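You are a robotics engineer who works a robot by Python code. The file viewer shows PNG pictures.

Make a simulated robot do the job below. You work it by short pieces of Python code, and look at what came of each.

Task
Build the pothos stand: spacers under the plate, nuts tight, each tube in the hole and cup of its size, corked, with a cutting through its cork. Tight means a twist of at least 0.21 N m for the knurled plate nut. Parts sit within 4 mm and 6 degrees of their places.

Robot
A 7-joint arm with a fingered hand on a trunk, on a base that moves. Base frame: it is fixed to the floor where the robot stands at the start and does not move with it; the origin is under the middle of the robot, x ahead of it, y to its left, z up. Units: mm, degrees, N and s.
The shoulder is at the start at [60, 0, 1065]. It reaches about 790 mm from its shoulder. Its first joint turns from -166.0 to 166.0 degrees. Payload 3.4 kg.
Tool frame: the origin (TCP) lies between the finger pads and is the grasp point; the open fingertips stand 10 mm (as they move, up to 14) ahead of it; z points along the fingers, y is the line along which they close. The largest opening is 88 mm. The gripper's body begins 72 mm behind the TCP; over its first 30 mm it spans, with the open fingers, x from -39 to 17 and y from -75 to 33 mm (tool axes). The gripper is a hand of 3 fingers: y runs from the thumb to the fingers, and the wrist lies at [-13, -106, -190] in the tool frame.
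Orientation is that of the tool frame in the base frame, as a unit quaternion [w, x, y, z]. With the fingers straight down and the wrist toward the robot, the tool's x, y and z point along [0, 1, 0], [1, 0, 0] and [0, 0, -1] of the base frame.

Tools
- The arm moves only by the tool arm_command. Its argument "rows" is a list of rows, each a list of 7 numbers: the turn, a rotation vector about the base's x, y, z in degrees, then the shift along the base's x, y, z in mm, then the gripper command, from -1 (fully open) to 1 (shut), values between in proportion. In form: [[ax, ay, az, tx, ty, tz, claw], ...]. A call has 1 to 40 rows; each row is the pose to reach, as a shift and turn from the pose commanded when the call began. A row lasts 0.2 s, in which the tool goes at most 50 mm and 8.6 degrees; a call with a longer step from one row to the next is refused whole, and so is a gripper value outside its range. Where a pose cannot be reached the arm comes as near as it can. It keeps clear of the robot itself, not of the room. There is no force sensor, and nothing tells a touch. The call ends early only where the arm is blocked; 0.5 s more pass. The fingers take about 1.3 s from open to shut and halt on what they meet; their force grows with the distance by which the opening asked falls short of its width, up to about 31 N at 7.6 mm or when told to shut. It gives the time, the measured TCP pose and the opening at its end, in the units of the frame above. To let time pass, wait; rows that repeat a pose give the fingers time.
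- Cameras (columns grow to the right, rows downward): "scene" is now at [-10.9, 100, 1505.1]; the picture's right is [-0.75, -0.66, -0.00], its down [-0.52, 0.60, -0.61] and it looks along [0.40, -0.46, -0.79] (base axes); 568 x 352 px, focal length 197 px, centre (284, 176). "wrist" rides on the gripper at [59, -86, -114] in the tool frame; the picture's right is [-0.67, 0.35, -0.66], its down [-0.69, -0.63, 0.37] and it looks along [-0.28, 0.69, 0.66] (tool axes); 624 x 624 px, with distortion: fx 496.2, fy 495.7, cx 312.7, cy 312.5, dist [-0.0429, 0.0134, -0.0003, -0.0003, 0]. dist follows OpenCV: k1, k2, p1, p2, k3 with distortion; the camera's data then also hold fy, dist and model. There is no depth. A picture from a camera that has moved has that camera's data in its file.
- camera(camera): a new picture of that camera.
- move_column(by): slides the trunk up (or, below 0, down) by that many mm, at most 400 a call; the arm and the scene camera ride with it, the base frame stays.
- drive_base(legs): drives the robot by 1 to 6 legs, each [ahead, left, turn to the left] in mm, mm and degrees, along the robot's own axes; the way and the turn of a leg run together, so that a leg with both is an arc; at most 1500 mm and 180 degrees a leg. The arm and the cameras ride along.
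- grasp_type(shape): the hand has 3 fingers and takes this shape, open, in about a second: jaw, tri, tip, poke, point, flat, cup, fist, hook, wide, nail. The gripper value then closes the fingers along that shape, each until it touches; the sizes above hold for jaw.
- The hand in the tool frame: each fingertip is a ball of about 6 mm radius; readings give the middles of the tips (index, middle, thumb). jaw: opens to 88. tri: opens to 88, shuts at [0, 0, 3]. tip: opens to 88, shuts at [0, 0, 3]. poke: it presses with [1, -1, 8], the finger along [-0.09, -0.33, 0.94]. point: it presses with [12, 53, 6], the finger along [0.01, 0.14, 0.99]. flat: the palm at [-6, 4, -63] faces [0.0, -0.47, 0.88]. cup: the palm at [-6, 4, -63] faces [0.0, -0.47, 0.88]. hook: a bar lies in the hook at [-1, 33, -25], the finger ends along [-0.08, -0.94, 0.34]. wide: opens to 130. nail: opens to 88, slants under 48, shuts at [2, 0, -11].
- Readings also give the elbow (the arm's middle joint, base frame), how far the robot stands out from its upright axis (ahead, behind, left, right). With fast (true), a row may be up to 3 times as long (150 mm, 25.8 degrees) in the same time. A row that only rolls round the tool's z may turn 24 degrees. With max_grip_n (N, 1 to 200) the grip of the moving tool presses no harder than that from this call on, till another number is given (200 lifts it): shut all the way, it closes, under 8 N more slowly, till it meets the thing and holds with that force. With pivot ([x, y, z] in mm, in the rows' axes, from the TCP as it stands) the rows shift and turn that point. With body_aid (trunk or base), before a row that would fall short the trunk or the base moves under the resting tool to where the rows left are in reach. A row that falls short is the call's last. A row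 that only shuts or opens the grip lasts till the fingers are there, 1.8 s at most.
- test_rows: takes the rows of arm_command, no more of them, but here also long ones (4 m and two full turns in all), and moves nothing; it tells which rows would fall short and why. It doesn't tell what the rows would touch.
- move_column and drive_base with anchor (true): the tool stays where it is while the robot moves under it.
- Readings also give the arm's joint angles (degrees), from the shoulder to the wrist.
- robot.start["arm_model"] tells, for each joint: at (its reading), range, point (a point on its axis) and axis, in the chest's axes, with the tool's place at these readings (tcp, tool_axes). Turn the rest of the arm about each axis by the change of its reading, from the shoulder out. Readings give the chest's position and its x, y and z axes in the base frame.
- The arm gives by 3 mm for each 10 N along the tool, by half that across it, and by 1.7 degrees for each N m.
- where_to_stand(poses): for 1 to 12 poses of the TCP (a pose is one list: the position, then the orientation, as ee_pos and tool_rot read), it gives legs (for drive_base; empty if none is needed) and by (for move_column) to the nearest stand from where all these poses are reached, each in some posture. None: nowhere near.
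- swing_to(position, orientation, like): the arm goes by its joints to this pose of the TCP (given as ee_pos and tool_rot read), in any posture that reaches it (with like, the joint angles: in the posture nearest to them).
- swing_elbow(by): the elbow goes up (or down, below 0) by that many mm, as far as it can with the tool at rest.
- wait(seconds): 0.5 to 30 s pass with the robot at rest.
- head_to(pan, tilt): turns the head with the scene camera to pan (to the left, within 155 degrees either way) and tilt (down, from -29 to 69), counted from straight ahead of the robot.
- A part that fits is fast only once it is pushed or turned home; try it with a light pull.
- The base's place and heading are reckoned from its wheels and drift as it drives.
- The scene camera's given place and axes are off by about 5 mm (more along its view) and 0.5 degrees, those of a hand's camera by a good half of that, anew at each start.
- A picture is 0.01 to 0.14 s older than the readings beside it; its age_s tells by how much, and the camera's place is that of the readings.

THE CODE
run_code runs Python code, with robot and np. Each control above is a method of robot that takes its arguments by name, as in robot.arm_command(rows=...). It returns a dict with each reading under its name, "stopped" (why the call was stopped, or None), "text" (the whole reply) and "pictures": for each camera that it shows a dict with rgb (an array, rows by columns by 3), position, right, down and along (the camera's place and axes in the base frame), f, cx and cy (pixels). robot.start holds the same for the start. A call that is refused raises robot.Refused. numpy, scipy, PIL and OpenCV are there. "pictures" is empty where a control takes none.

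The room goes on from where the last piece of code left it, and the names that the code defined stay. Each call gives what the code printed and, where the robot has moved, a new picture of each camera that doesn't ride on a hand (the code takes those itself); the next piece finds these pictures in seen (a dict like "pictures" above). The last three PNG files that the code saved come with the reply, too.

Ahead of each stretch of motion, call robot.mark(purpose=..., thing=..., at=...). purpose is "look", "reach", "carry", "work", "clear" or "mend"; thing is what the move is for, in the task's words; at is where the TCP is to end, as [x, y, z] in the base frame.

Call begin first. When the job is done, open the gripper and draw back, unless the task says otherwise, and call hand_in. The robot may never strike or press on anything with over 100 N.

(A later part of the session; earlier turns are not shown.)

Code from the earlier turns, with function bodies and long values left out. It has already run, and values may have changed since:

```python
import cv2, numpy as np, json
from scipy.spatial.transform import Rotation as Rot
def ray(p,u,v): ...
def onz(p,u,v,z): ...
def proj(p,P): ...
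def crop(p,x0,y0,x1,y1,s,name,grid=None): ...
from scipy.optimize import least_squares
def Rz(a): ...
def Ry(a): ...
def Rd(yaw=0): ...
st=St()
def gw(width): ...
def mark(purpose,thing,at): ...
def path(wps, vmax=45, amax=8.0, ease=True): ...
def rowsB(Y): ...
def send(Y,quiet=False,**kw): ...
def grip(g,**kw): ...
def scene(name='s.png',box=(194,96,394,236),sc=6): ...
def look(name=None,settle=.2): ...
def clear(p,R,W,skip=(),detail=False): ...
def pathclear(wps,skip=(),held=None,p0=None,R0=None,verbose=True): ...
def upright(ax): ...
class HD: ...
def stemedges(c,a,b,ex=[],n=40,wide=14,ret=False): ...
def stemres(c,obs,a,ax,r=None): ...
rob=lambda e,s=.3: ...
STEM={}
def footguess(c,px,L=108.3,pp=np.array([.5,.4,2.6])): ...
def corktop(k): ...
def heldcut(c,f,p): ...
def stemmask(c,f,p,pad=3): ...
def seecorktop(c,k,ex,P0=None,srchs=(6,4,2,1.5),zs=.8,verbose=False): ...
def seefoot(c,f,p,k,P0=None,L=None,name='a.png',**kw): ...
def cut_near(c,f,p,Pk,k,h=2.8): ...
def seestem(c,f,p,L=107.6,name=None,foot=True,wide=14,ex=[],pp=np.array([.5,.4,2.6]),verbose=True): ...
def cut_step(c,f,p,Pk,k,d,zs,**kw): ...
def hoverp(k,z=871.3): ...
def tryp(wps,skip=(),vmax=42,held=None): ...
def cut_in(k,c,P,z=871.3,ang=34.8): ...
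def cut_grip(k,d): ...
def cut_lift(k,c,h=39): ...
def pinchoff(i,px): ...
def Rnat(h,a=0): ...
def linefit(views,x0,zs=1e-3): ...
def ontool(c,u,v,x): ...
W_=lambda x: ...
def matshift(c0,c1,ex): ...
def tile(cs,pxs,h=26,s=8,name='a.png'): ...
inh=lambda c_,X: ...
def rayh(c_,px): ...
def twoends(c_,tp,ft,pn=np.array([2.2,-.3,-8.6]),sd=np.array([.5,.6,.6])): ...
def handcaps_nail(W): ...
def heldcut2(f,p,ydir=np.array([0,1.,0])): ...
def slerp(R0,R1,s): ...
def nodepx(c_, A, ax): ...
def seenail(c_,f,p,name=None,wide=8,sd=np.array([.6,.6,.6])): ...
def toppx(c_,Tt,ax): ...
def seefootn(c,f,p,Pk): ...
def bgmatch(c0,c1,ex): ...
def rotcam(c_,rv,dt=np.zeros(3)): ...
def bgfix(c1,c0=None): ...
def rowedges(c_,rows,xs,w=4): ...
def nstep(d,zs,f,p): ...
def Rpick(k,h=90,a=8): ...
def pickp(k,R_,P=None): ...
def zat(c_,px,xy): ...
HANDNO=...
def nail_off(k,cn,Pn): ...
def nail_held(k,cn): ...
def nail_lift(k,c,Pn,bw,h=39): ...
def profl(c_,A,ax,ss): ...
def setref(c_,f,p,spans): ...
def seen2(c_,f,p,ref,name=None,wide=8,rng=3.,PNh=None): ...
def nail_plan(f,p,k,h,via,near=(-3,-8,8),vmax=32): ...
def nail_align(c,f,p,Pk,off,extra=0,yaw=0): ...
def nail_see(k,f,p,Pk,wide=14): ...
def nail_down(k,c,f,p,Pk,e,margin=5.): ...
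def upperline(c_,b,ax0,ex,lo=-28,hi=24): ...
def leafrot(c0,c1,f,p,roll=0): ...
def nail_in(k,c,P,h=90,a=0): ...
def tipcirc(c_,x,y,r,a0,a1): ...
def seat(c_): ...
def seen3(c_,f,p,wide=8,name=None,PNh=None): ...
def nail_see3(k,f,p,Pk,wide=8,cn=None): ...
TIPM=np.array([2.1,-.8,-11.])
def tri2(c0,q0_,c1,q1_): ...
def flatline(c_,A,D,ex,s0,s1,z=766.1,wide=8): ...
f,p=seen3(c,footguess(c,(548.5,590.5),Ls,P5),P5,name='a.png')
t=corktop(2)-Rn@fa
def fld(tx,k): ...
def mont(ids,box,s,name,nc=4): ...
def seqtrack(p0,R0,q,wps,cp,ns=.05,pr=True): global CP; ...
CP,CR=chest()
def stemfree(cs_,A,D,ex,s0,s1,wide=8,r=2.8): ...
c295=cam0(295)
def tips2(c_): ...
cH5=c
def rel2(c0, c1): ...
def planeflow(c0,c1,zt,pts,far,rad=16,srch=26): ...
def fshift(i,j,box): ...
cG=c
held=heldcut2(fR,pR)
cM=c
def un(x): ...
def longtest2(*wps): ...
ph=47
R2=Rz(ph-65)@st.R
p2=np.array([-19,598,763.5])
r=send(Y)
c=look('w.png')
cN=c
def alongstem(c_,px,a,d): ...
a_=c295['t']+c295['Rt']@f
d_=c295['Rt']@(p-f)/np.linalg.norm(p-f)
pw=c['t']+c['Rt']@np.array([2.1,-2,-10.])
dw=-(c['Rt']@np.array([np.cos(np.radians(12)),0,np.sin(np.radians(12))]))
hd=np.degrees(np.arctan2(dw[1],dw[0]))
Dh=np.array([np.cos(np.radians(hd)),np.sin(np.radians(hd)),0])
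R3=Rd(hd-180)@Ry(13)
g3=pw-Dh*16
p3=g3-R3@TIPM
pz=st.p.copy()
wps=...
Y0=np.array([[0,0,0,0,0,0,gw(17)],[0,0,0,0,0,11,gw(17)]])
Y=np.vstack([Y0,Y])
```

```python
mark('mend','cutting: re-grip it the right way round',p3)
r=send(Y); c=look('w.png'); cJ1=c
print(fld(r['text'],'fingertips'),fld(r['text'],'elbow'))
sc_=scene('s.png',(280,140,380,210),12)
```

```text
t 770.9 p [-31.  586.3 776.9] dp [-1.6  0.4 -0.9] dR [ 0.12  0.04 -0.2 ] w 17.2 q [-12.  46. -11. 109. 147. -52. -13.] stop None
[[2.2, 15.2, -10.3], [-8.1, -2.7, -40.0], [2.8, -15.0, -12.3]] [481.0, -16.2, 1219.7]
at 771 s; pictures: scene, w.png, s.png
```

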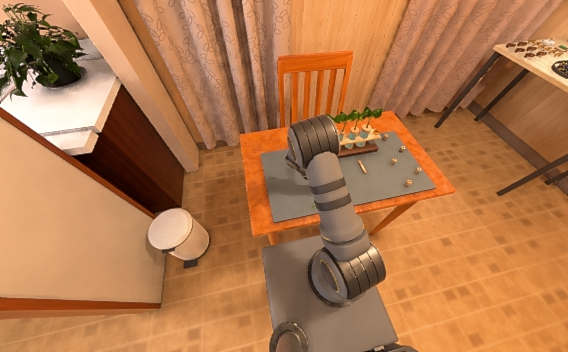

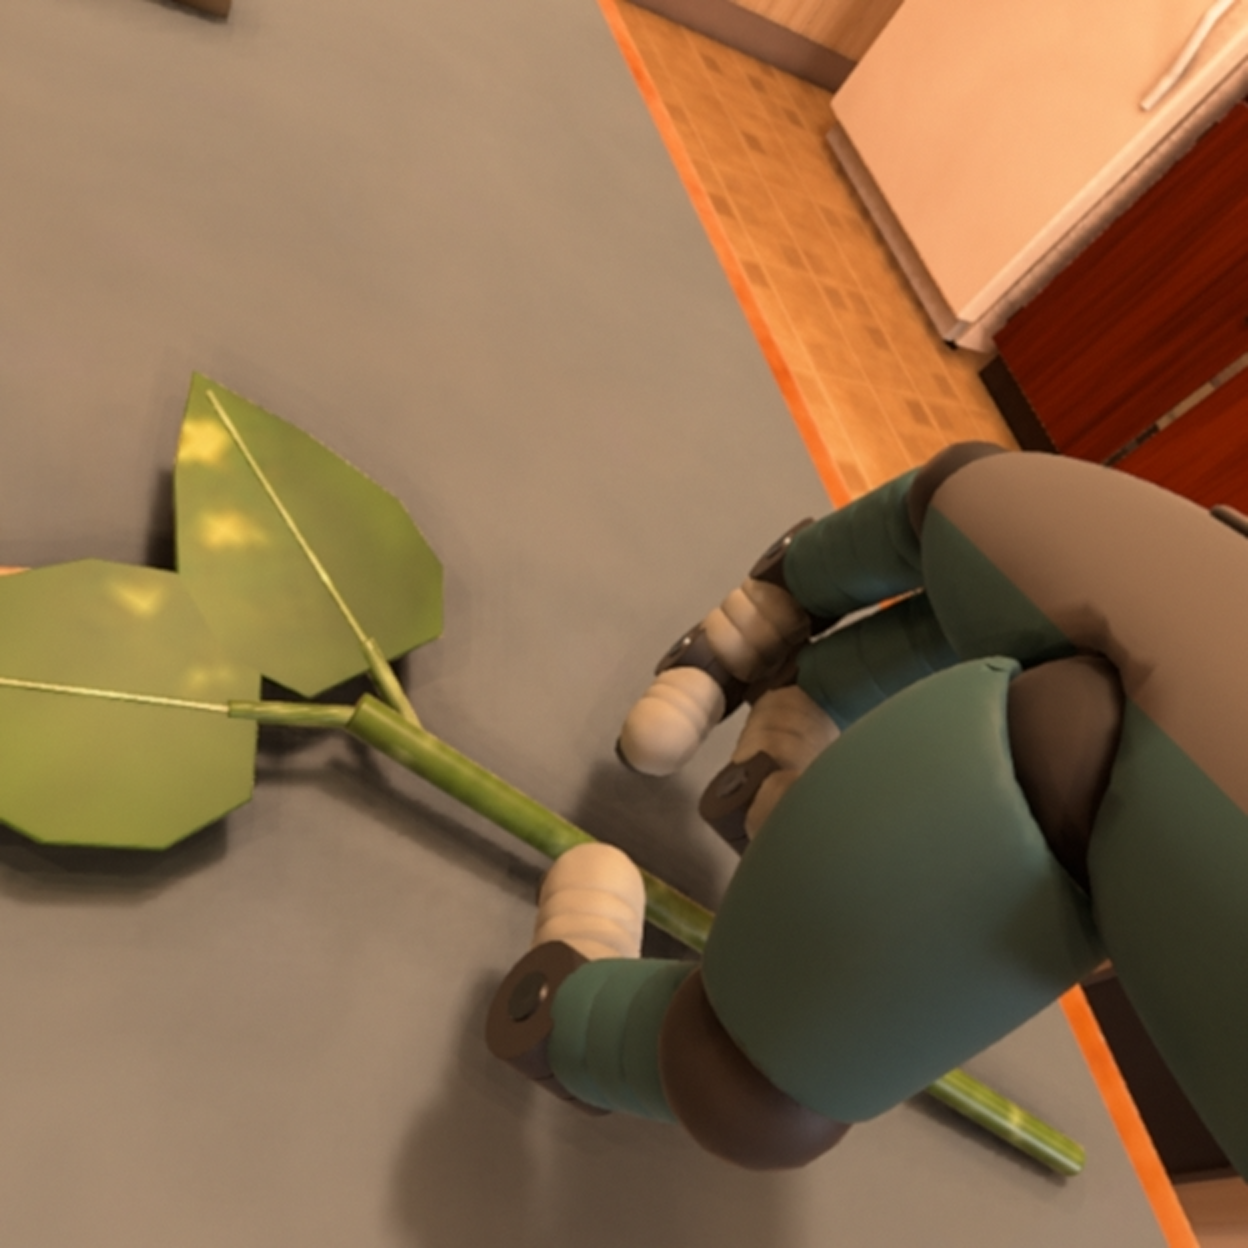

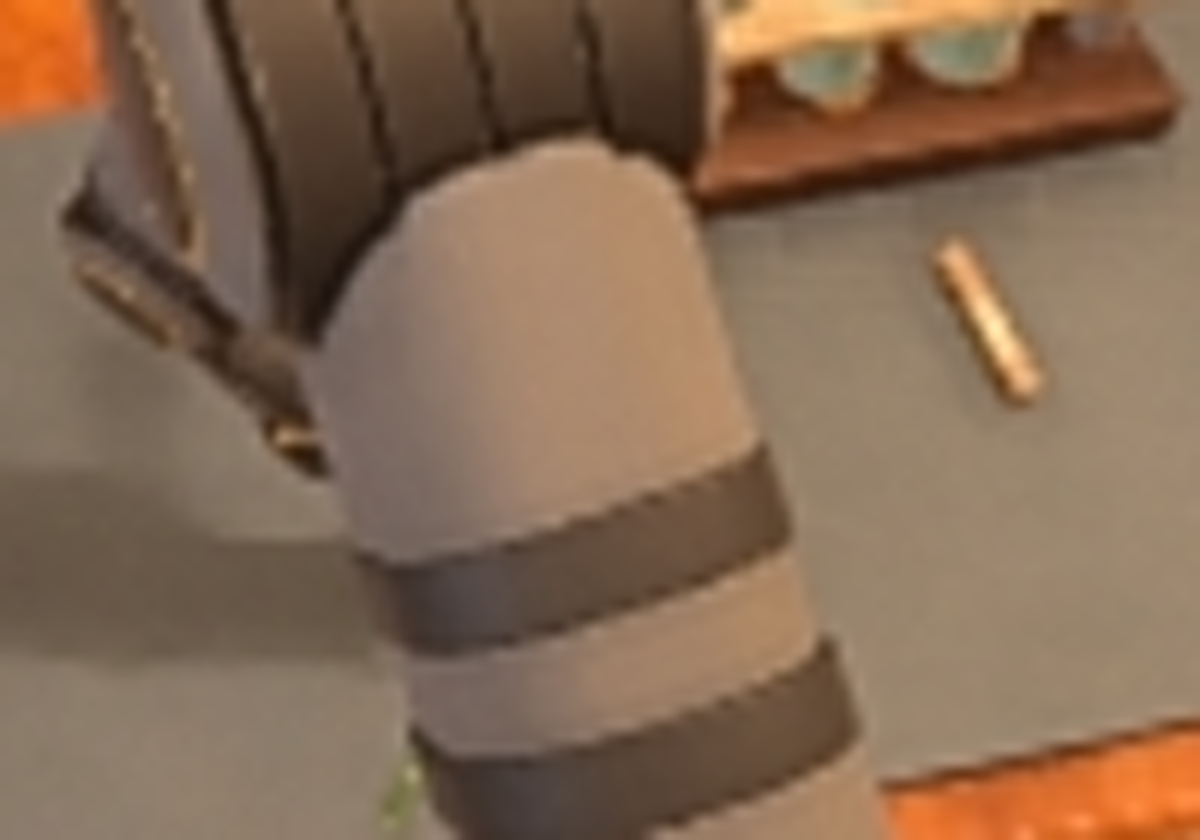

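```python
Ft=onz(c,537.5,580.5,766.1)
for z in (770,773.5,777): 
    Tp=onz(c,180,357,z); print(z,Tp.round(1),np.linalg.norm(Tp-Ft).round(1))
Tp=onz(c,180,357,773.5); Ds=(Tp-Ft)/np.linalg.norm(Tp-Ft); print(Ft.round(1),Ds.round(3),np.degrees(np.arctan2(Ds[1],Ds[0])))
def slopeline(cs_,A,D,ex,wide=6,zp=(771.5,1.5),sl=2.9,r=None):
    n_=np.array([-D[1],D[0],0]); n_/=np.linalg.norm(n_); obs=[stemedges(c_,A+D*3,A+D*134,ex,n=140,wide=wide) for c_ in cs_]
    def un(x): d=D+n_*x[1]+[0,0,x[3]]; d=d/np.linalg.norm(d); return A+D*107+n_*x[0]+[0,0,x[2]],d
    def res(x):
        a,d=un(x); return np.r_[np.concatenate([rob(stemres(c_,o_,a,d,x[4])) for c_,o_ in zip(cs_,obs)])*.3,(a[2]-zp[0])/zp[1],((a-d*107)[2]-766.1)/1.]
    so=least_squares(res,[0,0,0,0,2.9]); a,d=un(so.x); c_=cs_[-1]; tm=c_['t']+c_['Rt']@TIPM; s_=(tm-a)@d; q=a+d*s_
    print('pinch pt',a.round(2),'head',np.degrees(np.arctan2(d[1],d[0])).round(2),'slope',np.degrees(d[2]).round(2),'r',so.x[4].round(2),'stem-tips',(q-tm).round(2),'lat',((q-tm)@c_['Rt'][:,1]).round(2),'L',(107+s_).round(1)); return a-d*107,d,q-tm
As,Ds,off=slopeline([c],Ft,Ds,HANDNO,zp=(771.5,.3))
print('hand heading',np.degrees(np.arctan2(c['Rt'][1,0],c['Rt'][0,0])),'branch',alongstem(c,(210,369),As,Ds),'top',alongstem(c,(180,357),As,Ds))
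```

```text
770 [ -4.4 613.2 770. ] 149.0
773.5 [ -6.1 614.5 773.5] 149.2
777 [ -7.7 615.9 777. ] 149.5
[-98.5 497.7 766.1] [0.62  0.783 0.05 ] 51.63865223259467
pinch pt [-32.3  581.58 771.48] head 51.51 slope 2.73 r 2.95 stem-tips [  1.62  -0.25 -17.02] lat 1.35 L 112.5
hand heading 46.83057913233158 branch (np.float64(140.0999569692279), np.float64(1.7128233235516412)) top (np.float64(149.1688209491726), np.float64(0.010279449461778724))
at 771 s; pictures: none, as the robot has not moved
```

```python
Rt_=Rz(4.3)@st.R; tm=c['t']+c['Rt']@TIPM; goal=As+Ds*109.5+[0,0,1.3]; d=goal-tm-(Rt_-st.R)@TIPM; print(d.round(2))
Y=np.array([[0,0,4.3*a_,d[0]*a_,d[1]*a_,d[2]*w,gw(17)] for a_,w in ((.7,.3),(1,.75),(1,1))]); r=send(Y); c=look('w.png'); cJ2=c
As2,Ds2,off=slopeline([c],As,Ds,HANDNO,zp=(771.5,.3))
slopeline([cJ1,cJ2],As,Ds,HANDNO,zp=(771.5,10))
print('top',alongstem(c,(191,328),As2,Ds2))
mont([cH5['i'],c['i']],(230,320,390,500),3,'m.png',nc=2)
```

```text
[ -0.21  -2.51 -15.86]
t 772.0 p [-30.3 582.8 760.3] dp [-0.7 -0.6 -1.6] dR [-0.05 -0.12 -0.17] w 17.2 q [-14.  48. -11. 110. 144. -48. -12.] stop None
pinch pt [-32.55 581.78 771.5 ] head 51.52 slope 2.9 r 2.95 stem-tips [-0.46  0.38 -0.16] lat -0.6 L 109.2
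pinch pt [-30.91 580.47 768.59] head 51.24 slope 2.44 r 3.02 stem-tips [ 1.26 -0.84 -3.08] lat 1.5 L 109.3
top (np.float64(148.4889590209902), np.float64(1.8921898134735957))
at 772 s; pictures: scene, w.png, m.png
```

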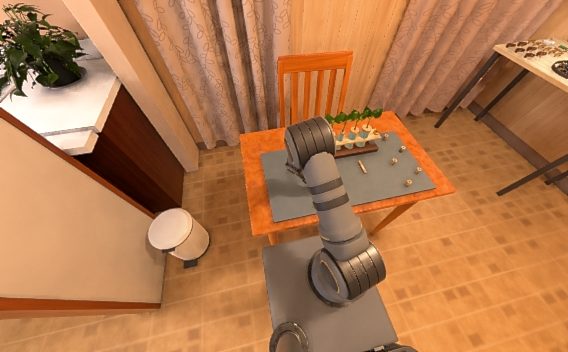

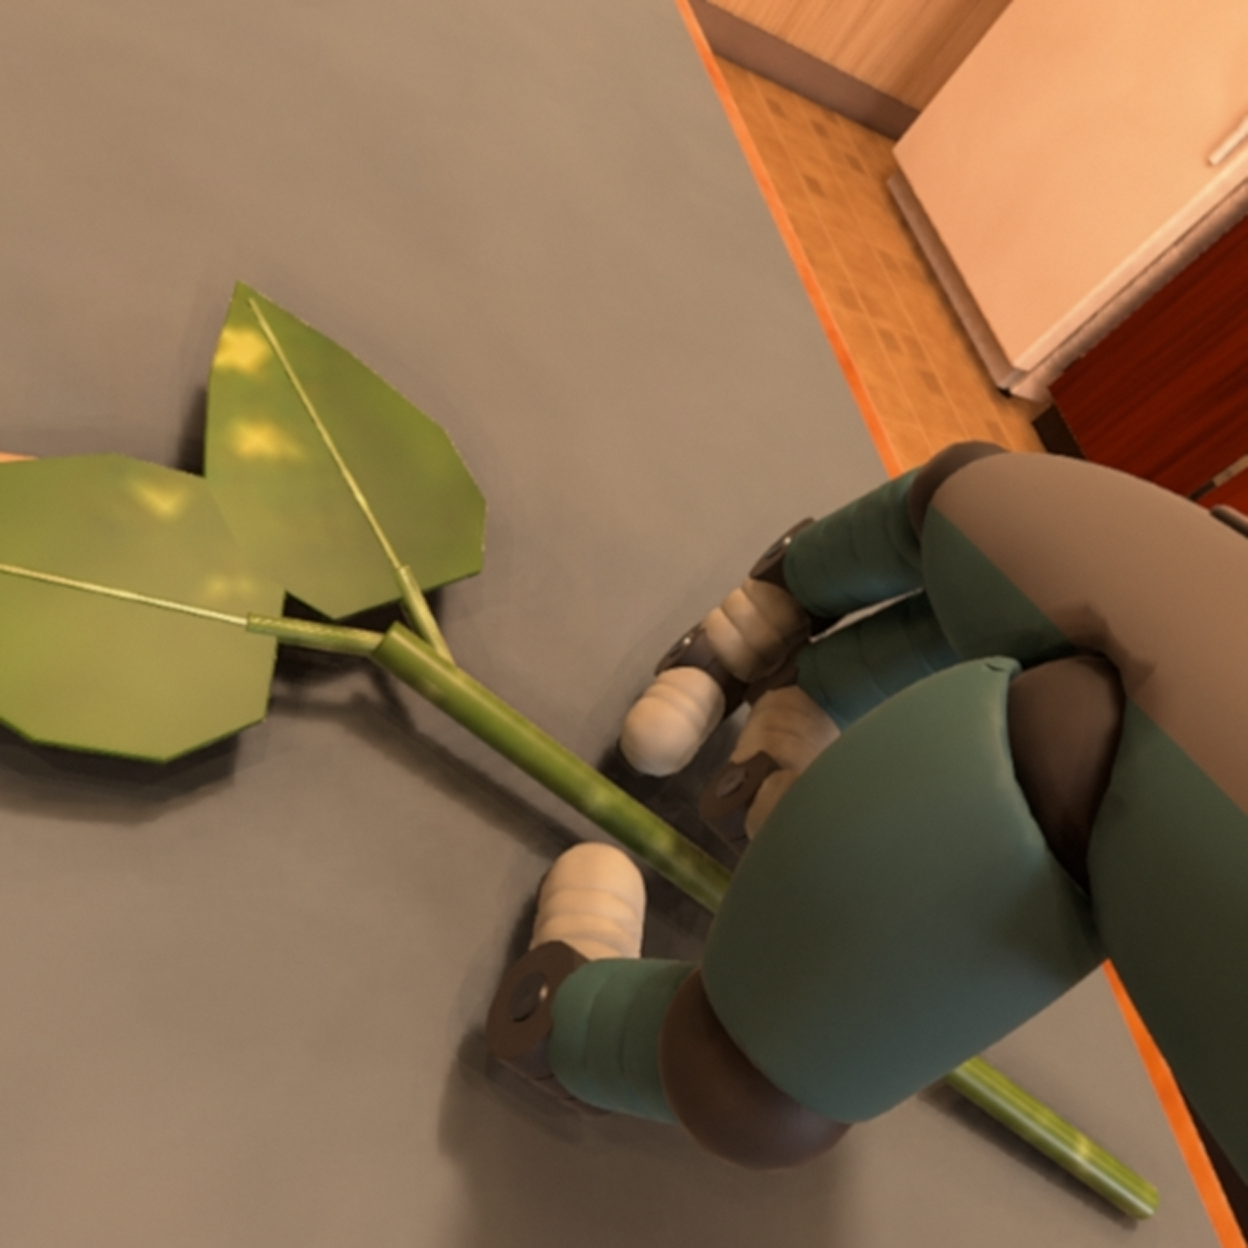

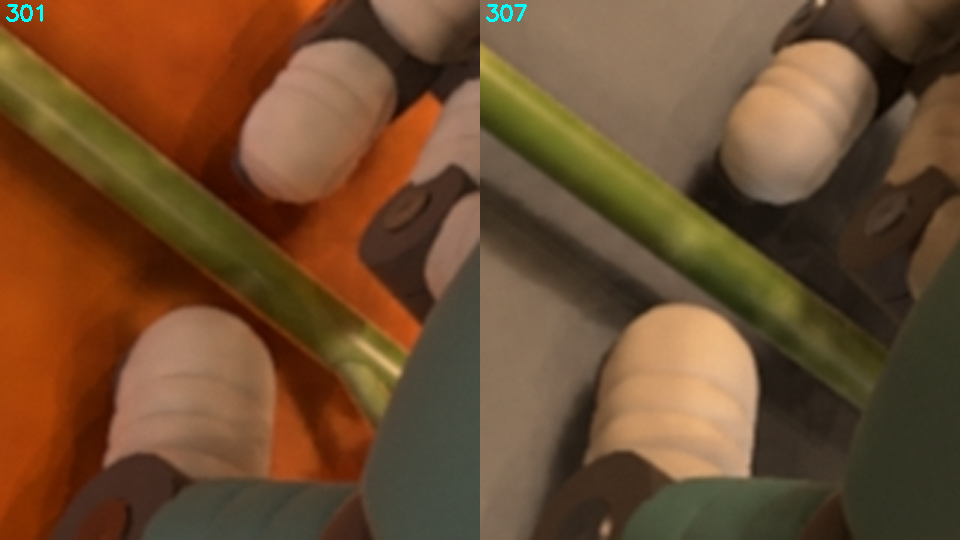

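```python
r=grip(1.); c=look('w.png'); cK=c
print(fld(r['text'],'fingertips')); seat(c)
mont([cG['i'],cM['i'],cN['i'],c['i']],(230,320,390,500),3,'m.png')
```

```text
t 773.4 p [-30.2 582.8 760.2] dp [-0.6 -0.6 -1.7] dR [-0.05 -0.12 -0.17] w 2.8 q [-13.  48. -11. 110. 144. -48. -12.] stop None
[[4.2, 5.5, -10.8], [-8.3, -2.9, -42.8], [2.1, -9.9, -11.8]]
308 thumb [303.5 431.4] index [315.6 389.4] off -0.55 px dist thumb,index 22.9 -18.9
at 773 s; pictures: scene, w.png, m.png
```

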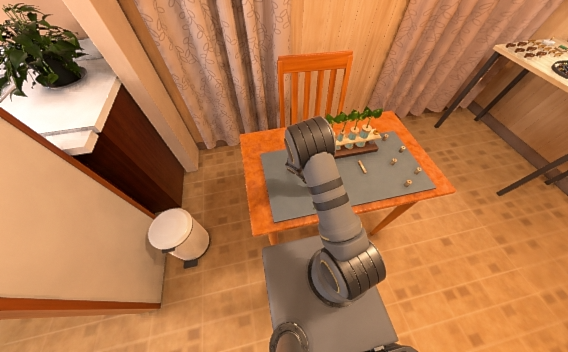

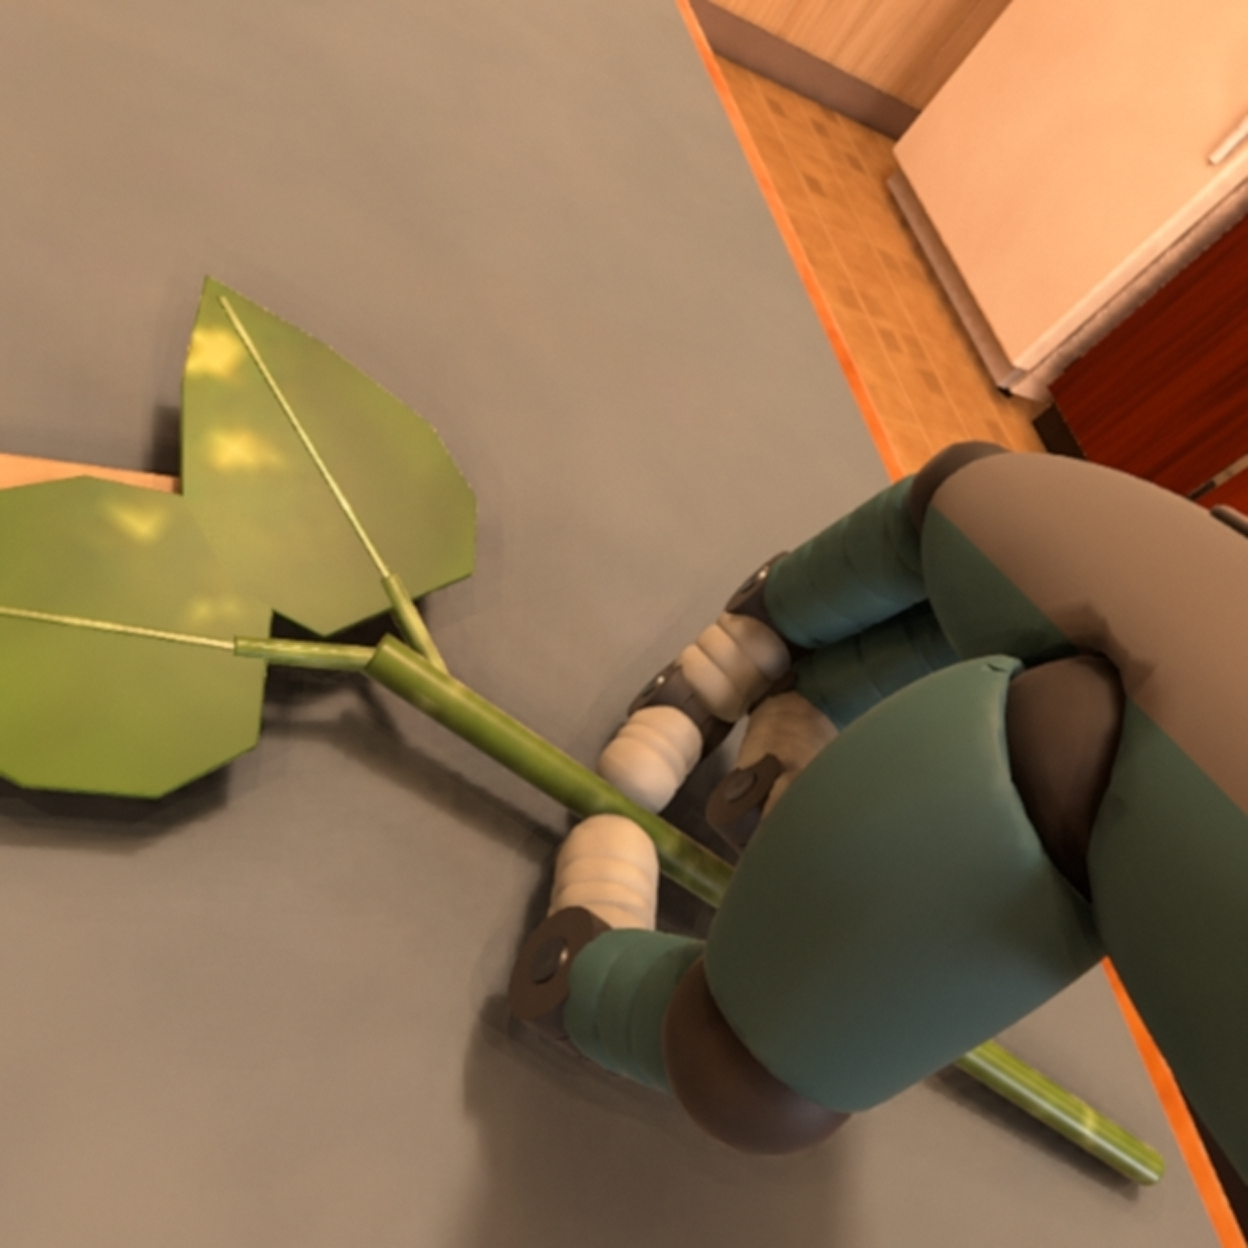

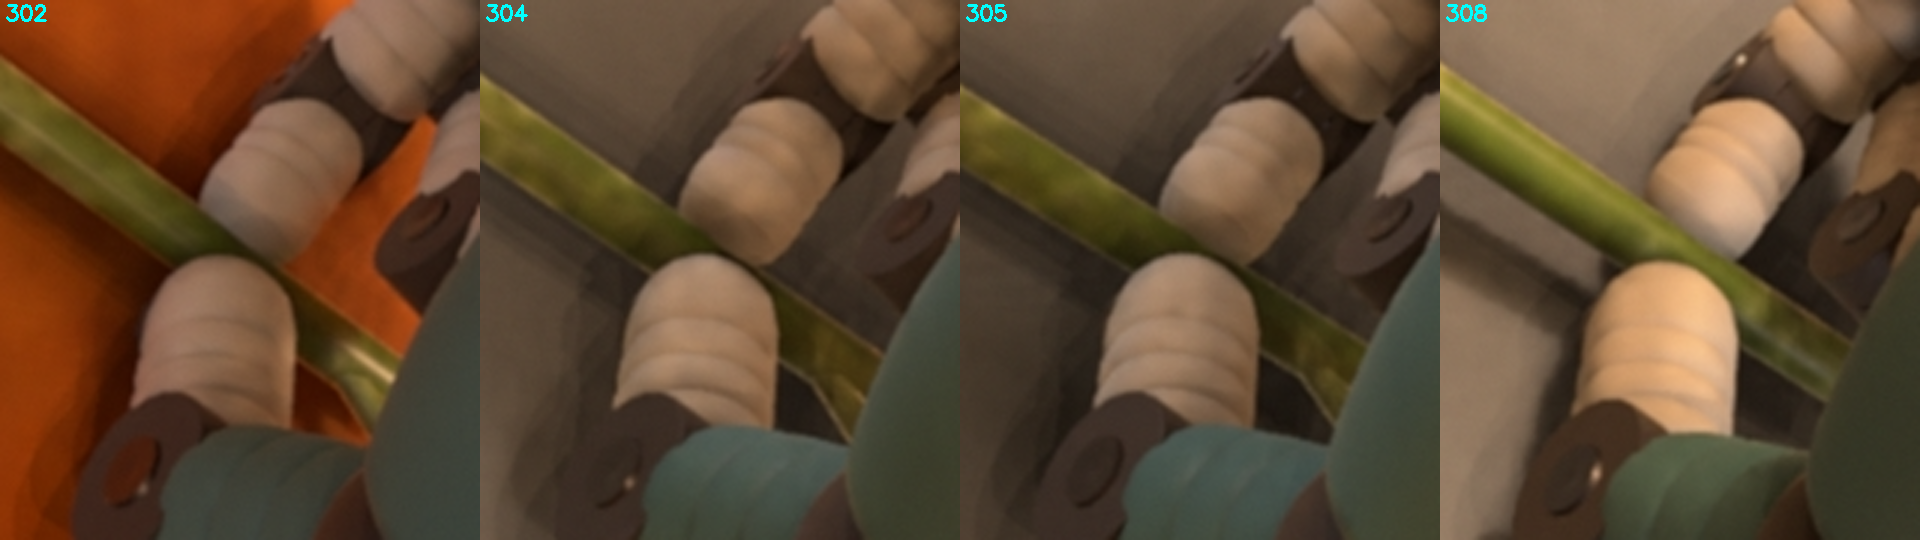

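```python
mark('mend','last cutting to the cork of the leftmost tube',t)
Y=np.array([[0,0,0,0,0,z,1.] for z in (6,14,22)]); r=send(Y); c=look('w.png'); cK2=c
print(fld(r['text'],'fingertips')); seat(c)
mont([cK['i'],c['i']],(230,320,390,500),3,'m.png',nc=2)
```

```text
t 774.5 p [-28.5 583.5 781.9] dp [ 1.1  0.1 -2. ] dR [-0.04 -0.01 -0.16] w 2.8 q [-13.  44. -11. 112. 143. -50. -14.] stop None
[[4.2, 5.5, -10.8], [-8.7, -2.4, -44.2], [2.1, -9.9, -11.8]]
309 thumb [307.  427.6] index [315.5 389.9] off -0.28 px dist thumb,index 17.2 -19.5
at 774 s; pictures: scene, w.png, m.png
```

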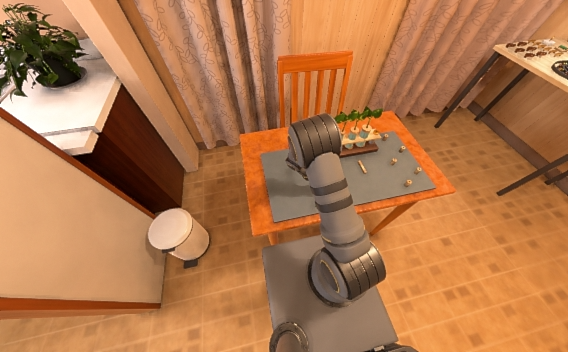

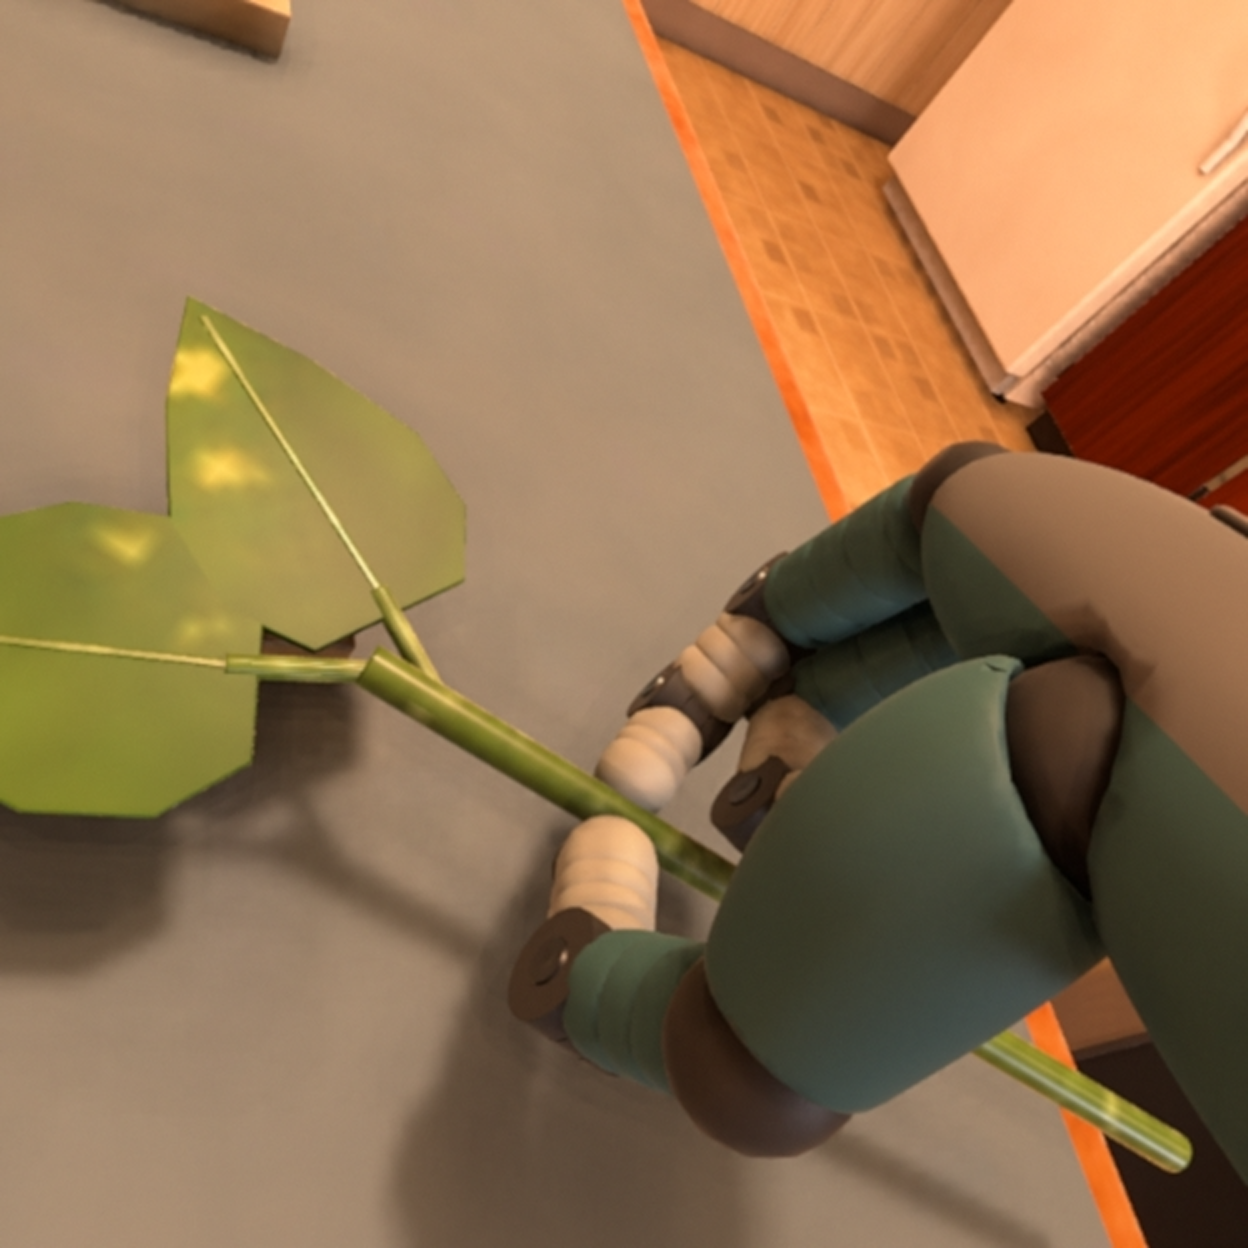

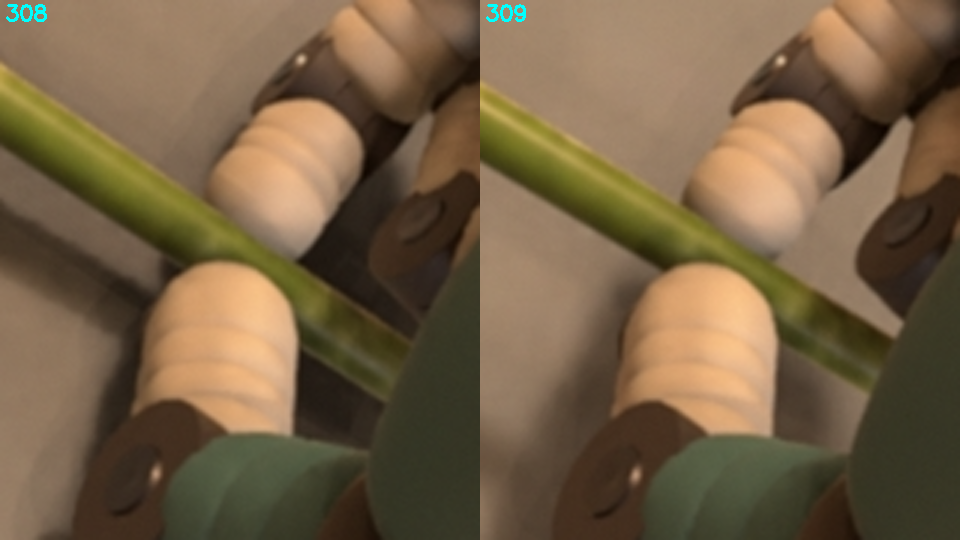

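```python
PN3=np.array([2.8,-2.0,-11.1])
for L_ in (105.5,107,108.5):
    f_=footguess(c,(586,576),L_,PN3); f1,p1_=seen3(c,f_,PN3.copy(),wide=6); a_=c['t']+c['Rt']@f1; d_=c['Rt']@(p1_-f1)/np.linalg.norm(p1_-f1)
    print(L_,'top',np.round(alongstem(c,(184.5,332),a_,d_),2),'swing',np.degrees(np.arcsin((f1-p1_)[2]/L_)).round(2))
print({k:(type(v).__name__) for k,v in STEM.items()} if isinstance(STEM,dict) else type(STEM))
try: print({k:{a:np.round(b,1) for a,b in v.items() if isinstance(b,(np.ndarray,float))} for k,v in STEM.items()})
except Exception as e_: print(STEM)
crop(c,150,290,250,380,8,'m.png',grid=10)
```

```text
pic 309 foot [-99.06   4.72 -37.65] pinch [  2.8   -2.09 -11.02] r 2.83 px [589.  576.5] tilt [33.   46.82] edge 5.9 [61, 64]
105.5 top [144.95   0.28] swing -14.62
pic 309 foot [-100.74    5.61  -36.88] pinch [  2.8   -2.07 -11.01] r 2.84 px [589.  576.5] tilt [32.66 47.07] edge 5.9 [59, 62]
107 top [146.43   0.27] swing -13.99
pic 309 foot [-102.4     6.52  -36.13] pinch [  2.8   -2.08 -11.  ] r 2.84 px [589.  576.4] tilt [32.31 47.32] edge 5.9 [57, 50]
108.5 top [147.92   0.29] swing -13.39
{1: 'ndarray', 2: 'ndarray', 3: 'ndarray', 4: 'ndarray', 5: 'ndarray'}
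{1: array([-0.43906358, -0.34381487, -0.00982448, -0.01677404,  2.7932071 ]), 2: array([0.54961237, 0.47302584, 0.01311143, 0.01194966, 2.82649916]), 3: array([ 0.49061179, -0.433233  ,  0.01248125, -0.01417523,  2.85752974]), 4: array([-0.41323727,  0.2954749 , -0.01118175,  0.01383252,  2.83318462]), 5: array([0.42674515, 0.40201677, 0.01389484, 0.01387251, 2.83291835])}
at 774 s; pictures: m.png
```

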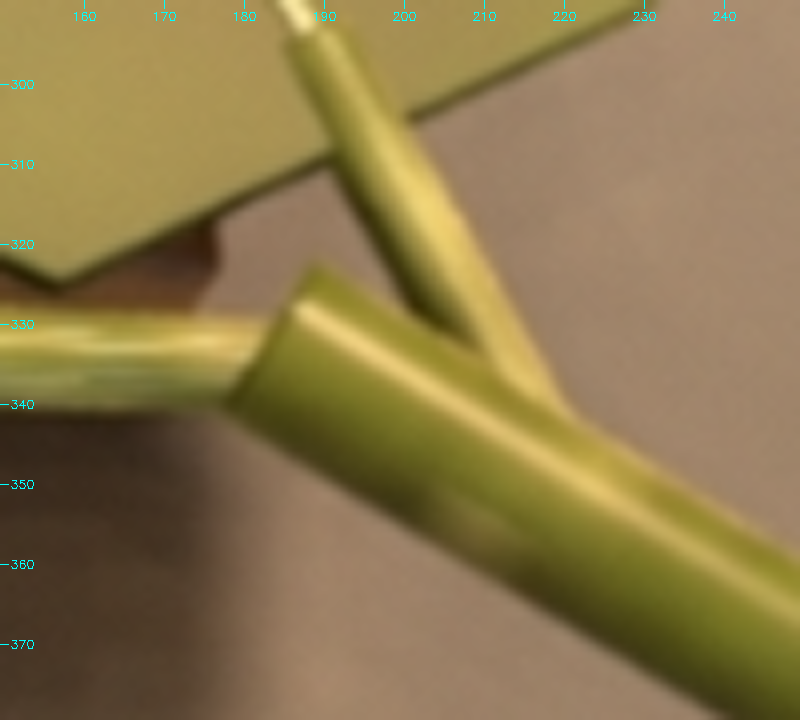

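```python
Ls=107.6; f,p=seen3(c,footguess(c,(588,576.5),Ls,PN3),PN3.copy(),wide=4); ref=setref(c,f,p,[(2,32),(114,142)])
# roll of the leaves: leaf plane taken level in picture 307
n307=np.cross(Ds2,np.cross([0,0,1.],Ds2)); a307=As2+Ds2*107; e307=np.cross([0,0,1.],Ds2); e307/=np.linalg.norm(e307); n307=np.cross(Ds2,e307)
LP=[]; 
for px in ((119,141),(242,251),(83,380),(102,237),(132,358)):
    o,d=ray(cJ2,*px); X=o+d*((a307-o)@n307)/(d@n307); LP.append([(X-As2)@Ds2-149,-(X-As2)@e307])
LP=np.array(LP); print(LP.round(1)); Q=np.array([(94,148),(232,254),(80,408),(85,257),(125,382)])
ax=(p-f)/Ls; e0=np.array([0,1.,0])-ax*ax[1]; e0/=np.linalg.norm(e0)
def rs(x): e1=Rot.from_rotvec(ax*np.radians(x[0])).apply(e0); X=f+ax*(147+LP[:,:1]*x[1])+e1*LP[:,1:]*x[1]; return (proj(c,c['t']+X@c['Rt'].T)-Q).ravel()
so=least_squares(rs,[0,1.]); print(so.x,np.abs(so.fun).max()); ydir=Rot.from_rotvec(ax*np.radians(so.x[0])).apply(e0)
def heldreal(f,p):
    ax=(p-f)/np.linalg.norm(p-f); e1=ydir-ax*(ydir@ax); e1/=np.linalg.norm(e1)
    poly=np.array([(0,0),(LP[1]),(LP[0]),(LP[3]),(58,-28),(LP[2]),(LP[4]),(0,0)],float); pts=np.vstack([np.linspace(poly[i],poly[i+1],10)*s_ for i in range(7) for s_ in (1,.6)])
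    X=np.vstack([np.c_[f+ax*np.linspace(0,147,40)[:,None],np.full(40,3.)],np.c_[f+ax*(147+pts[:,:1])+e1*pts[:,1:],np.full(len(pts),1.)]]); return dict(X=X,W=4)
for h in (60,68,76):
    fa=p+Ry(2.).T@(f-p); axa=(p-fa)/Ls; R0_=Rnat(h,0); Rn=upright(R0_@axa)@R0_; t=corktop(2)-Rn@fa; hc=heldreal(fa,p)
    print('h',h,'t',t.round(1),'leaf yaw',np.degrees(np.arctan2(*(Rn@ydir)[[1,0]])).round(1),'fa',fa.round(1))
    wps=[(st.p+[-3,8,70],slerp(st.R,Rn,.2),1.),(np.array([-38,650,965.]),slerp(st.R,Rn,.62),1.),(t+[-12,-42,22],slerp(st.R,Rn,.96),1.),(t+[-2,-5,8],Rn,1.)]
    pathclear(wps,held=hc,skip=('k2','t2','stickL')); pathclear([(t+[0,0,-80],Rn)],p0=t,R0=Rn,held=hc,skip=('k2','t2','plate','base')); print(clear(t+[0,0,-76],Rn,2,(),True),clear(t+[0,0,-76],Rn,17,(),True))
    Y=path(wps,vmax=34,amax=7.5); print(len(Y),robot.test_rows(rows=rowsB(Y))['text'][:60].replace('\n',' '),'|',longtest2(*wps,(t+[0,0,-82],Rn))[:80]); seqtrack(st.p,st.R,st.r['joint angles'],wps,CP)
```

```text
pic 309 foot [-101.41    5.96  -36.56] pinch [  2.8   -2.07 -10.99] r 2.84 px [588.9 576.5] tilt [32.52 47.16] edge 5.9 [59, 63]
[[ 50.3  35.9]
 [  1.8  31.7]
 [ 10.8 -30.3]
 [ 31.7   3.7]
 [  5.9 -19.1]]
[-7.04938926  0.98437649] 3.7354731472859157
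h 60 t [-6.0000e-01  7.7360e+02  1.0034e+03] leaf yaw -36.6 fa [-100.5    6.   -40.2]
hand (22.7, 'pl5', 'itip', [-3.0, 769.0, 1011.0]) | held (23.7, 'pl5', [-3.0, 769.0, 1011.0])
hand (8.0, 'nut-1', 'body', [-1.0, 774.0, 923.0]) | held (17.7, 'pl5', [-1.0, 774.0, 923.0])
(8.0, 'k2', 'mmid') (8.0, 'k2', 'mmid')
15 every row is in reach fingertips at the last pose, as now be | every row is in reach
 n 14 end [-31.  57. -29.  94.  91. -74.  73.   0.] maxstep [ 4. 10.  2. 12.  6.  3.  9.] min|j6| 49.0 err 0.0
h 68 t [  -1.9  774.5 1003.4] leaf yaw -28.6 fa [-100.5    6.   -40.2]
hand (20.0, 'pl5', 'mprox', [-4.0, 770.0, 1011.0]) | held (23.7, 'pl5', [-4.0, 770.0, 1011.0])
hand (9.3, 'pl5', 'itip', [-2.0, 775.0, 968.0]) | held (15.6, 'pl5', [-2.0, 775.0, 923.0])
(7.9, 'k2', 'mmid') (7.9, 'k2', 'mmid')
15 every row is in reach fingertips at the last pose, as now be | every row is in reach
 n 14 end [-31.  54. -29. 101.  80. -71.  82.   0.] maxstep [ 4. 10.  2. 12.  7.  3. 10.] min|j6| 48.0 err 0.0
h 76 t [  -3.3  775.3 1003.4] leaf yaw -20.6 fa [-100.5    6.   -40.2]
hand (16.4, 'pl5', 'mprox', [-5.0, 770.0, 1011.0]) | held (23.7, 'pl5', [-5.0, 770.0, 1011.0])
hand (7.5, 'k5', 'mprox', [-3.0, 775.0, 923.0]) | held (13.2, 'pl5', [-3.0, 775.0, 923.0])
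(7.9, 'k2', 'mmid') (7.9, 'k2', 'mmid')
15 every row is in reach fingertips at the last pose, as now be | every row is in reach
 n 14 end [-30.  52. -29. 108.  68. -69.  90.   0.] maxstep [ 4. 10.  2. 11.  8.  3. 10.] min|j6| 46.0 err 0.0
at 774 s; pictures: scene
```

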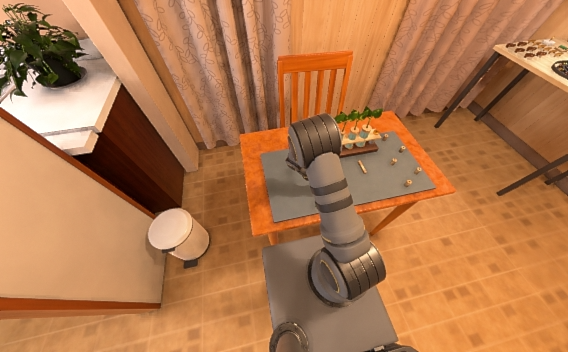

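```python
h=71; fa=p+Ry(2.).T@(f-p); axa=(p-fa)/Ls; R0_=Rnat(h,0); Rn=upright(R0_@axa)@R0_; t=corktop(2)-Rn@fa
wps=[(st.p+[-3,8,70],slerp(st.R,Rn,.2),1.),(np.array([-38,650,965.]),slerp(st.R,Rn,.62),1.),(t+[-12,-42,22],slerp(st.R,Rn,.96),1.),(t+[-2,-4,8],Rn,1.)]
Y=path(wps,vmax=34,amax=7.5); assert robot.test_rows(rows=rowsB(Y))['text'].startswith('every')
mark('carry','last cutting to the cork of the leftmost tube',t)
r=send(Y); c=look('w.png'); cO=c
print(fld(r['text'],'fingertips')); seat(c)
mont([cK2['i'],c['i']],(230,320,390,500),3,'m.png',nc=2)
```

```text
t 778.1 p [  -3.8  769.4 1008.7] dp [ 0.6 -1.4 -2.7] dR [-0.09  0.2  -0.34] w 2.7 q [-37.  57. -36. 103.  81. -65.  86.] stop None
[[4.2, 5.5, -10.8], [-8.7, -2.4, -44.2], [2.1, -9.9, -11.8]]
310 thumb [303.7 431.8] index [315.4 389.4] off -0.38 px dist thumb,index 22.6 -19.4
at 778 s; pictures: scene, w.png, m.png
```

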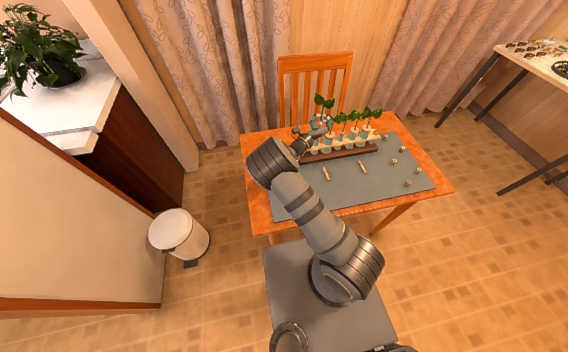

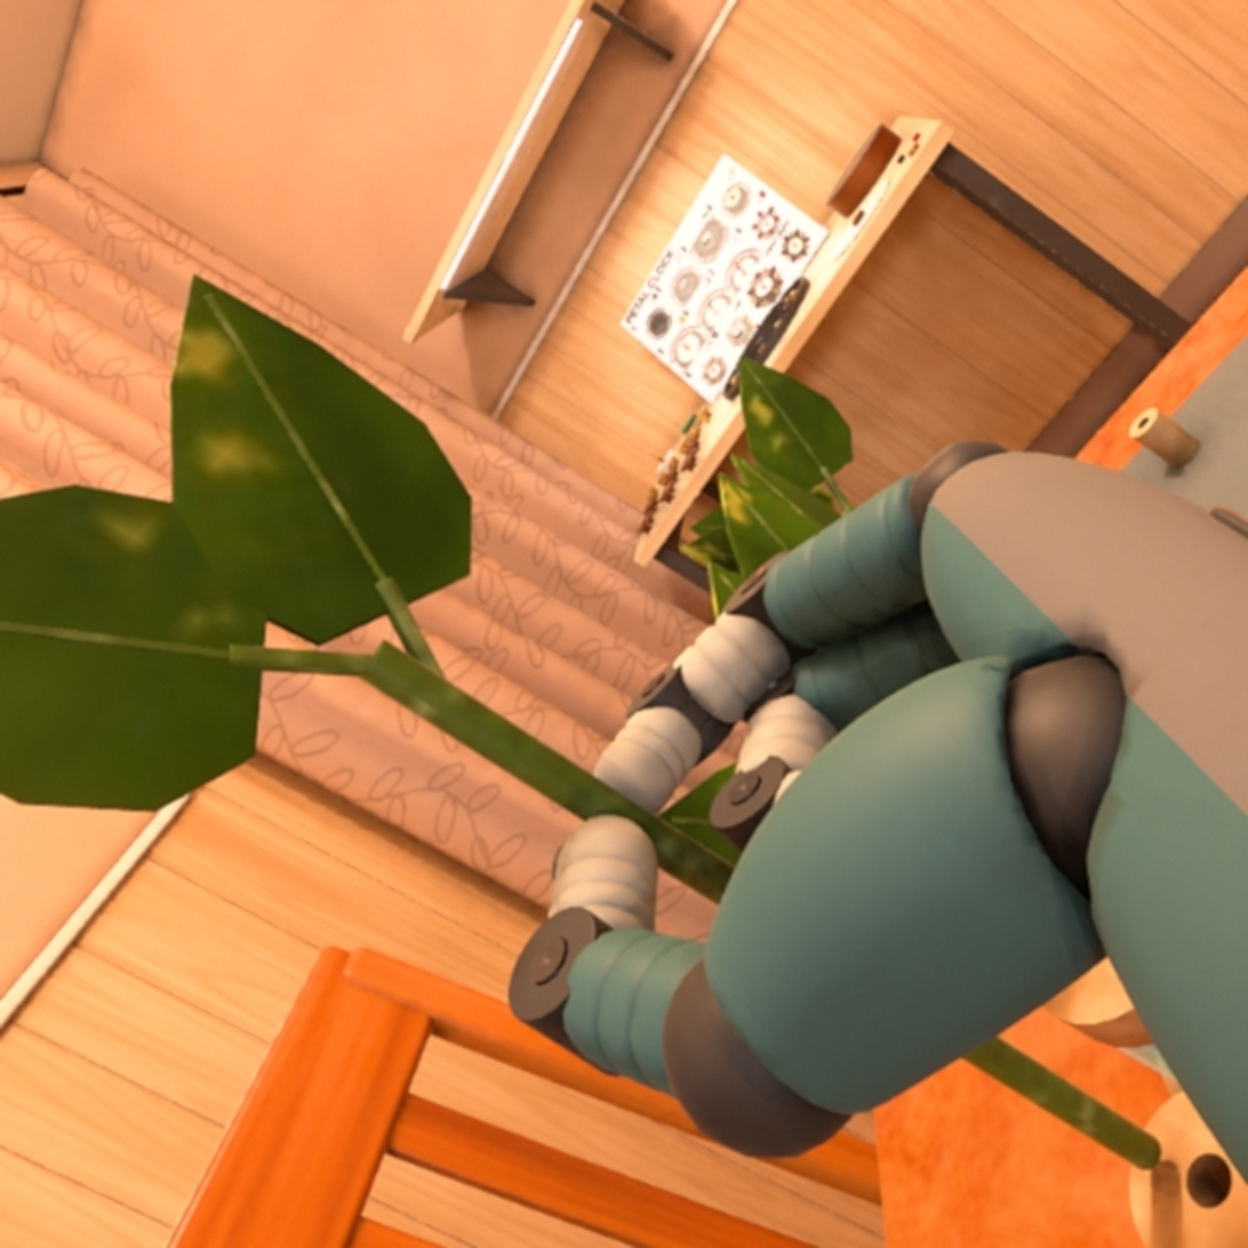

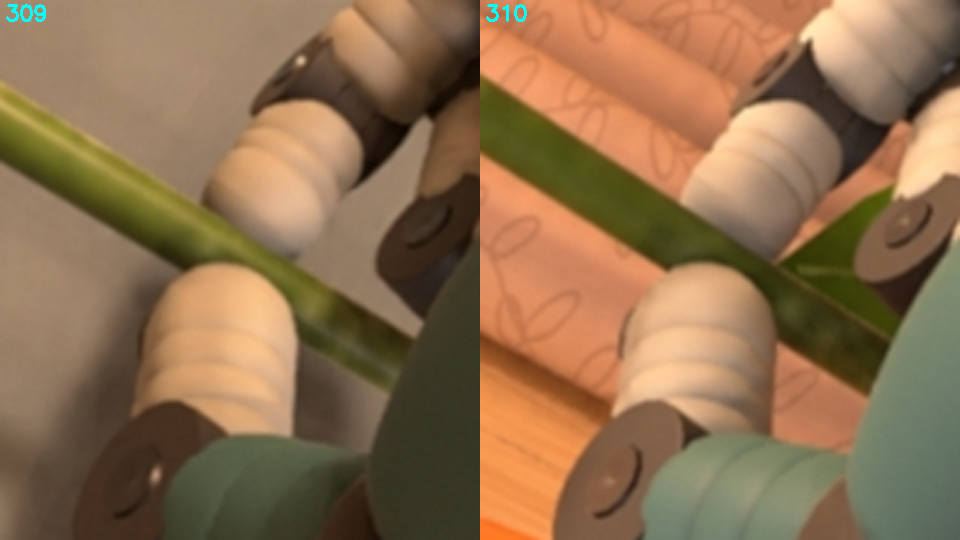

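```python
f=footguess(c,(574,575),Ls,p); c,f,p,Pk,e=nail_see3(2,f,p,corktop(2)+[.5,0,.4],cn=c)
a_=c['t']+c['Rt']@f; d_=c['Rt']@(p-f)/np.linalg.norm(p-f); print('top',alongstem(c,(187,330),a_,d_))
Y,tp=nail_align(c,f,p,Pk,np.array([0,0,2.5]),extra=0); print(Y.round(2))
```

```text
pic 310 foot [-102.64    7.07  -30.55] pinch [  2.8   -2.05 -11.13] r 2.82 px [572.  575.5] tilt [-2.16 -4.9 ] edge 19.3 [58, 61]
pic 310 foot [-102.57    6.56  -31.32] pinch [  2.79  -2.14 -11.28] r 2.8 px [574.3 576.9] tilt [-1.83 -4.67] match [(np.float64(0.0), np.float64(0.98)), (np.float64(0.0), np.float64(0.92))] [60, 63]
angle about y -10.4
P [-10.14 763.57 896.3 ] yaw -0.0 tilt [-0.2 -0. ] sd [0.3 0.2 0.4 0.3 0.3 0.6] [(0, 11, 0.06), (1, 16, 0.15)]
foot-hole [4.7  5.06 6.39] hand dev [ 0.57 -1.18 -1.44]
top (np.float64(146.83828931963612), np.float64(0.011160856531669393))
d [-0.7  4.1 -4.5] rv [-4.9  2.2 -0. ] ff [-102.6    7.1  -30.6]
every row is in reach
fingerti (15.2, 'pl5', 'mprox') every row is in reach
[[-2.46  1.08 -0.   -0.34  2.06  0.    1.  ]
 [-4.42  1.94 -0.   -0.6   3.71 -1.8   1.  ]
 [-4.91  2.16 -0.   -0.67  4.12 -4.5   1.  ]]
at 778 s; pictures: scene, a.png
```

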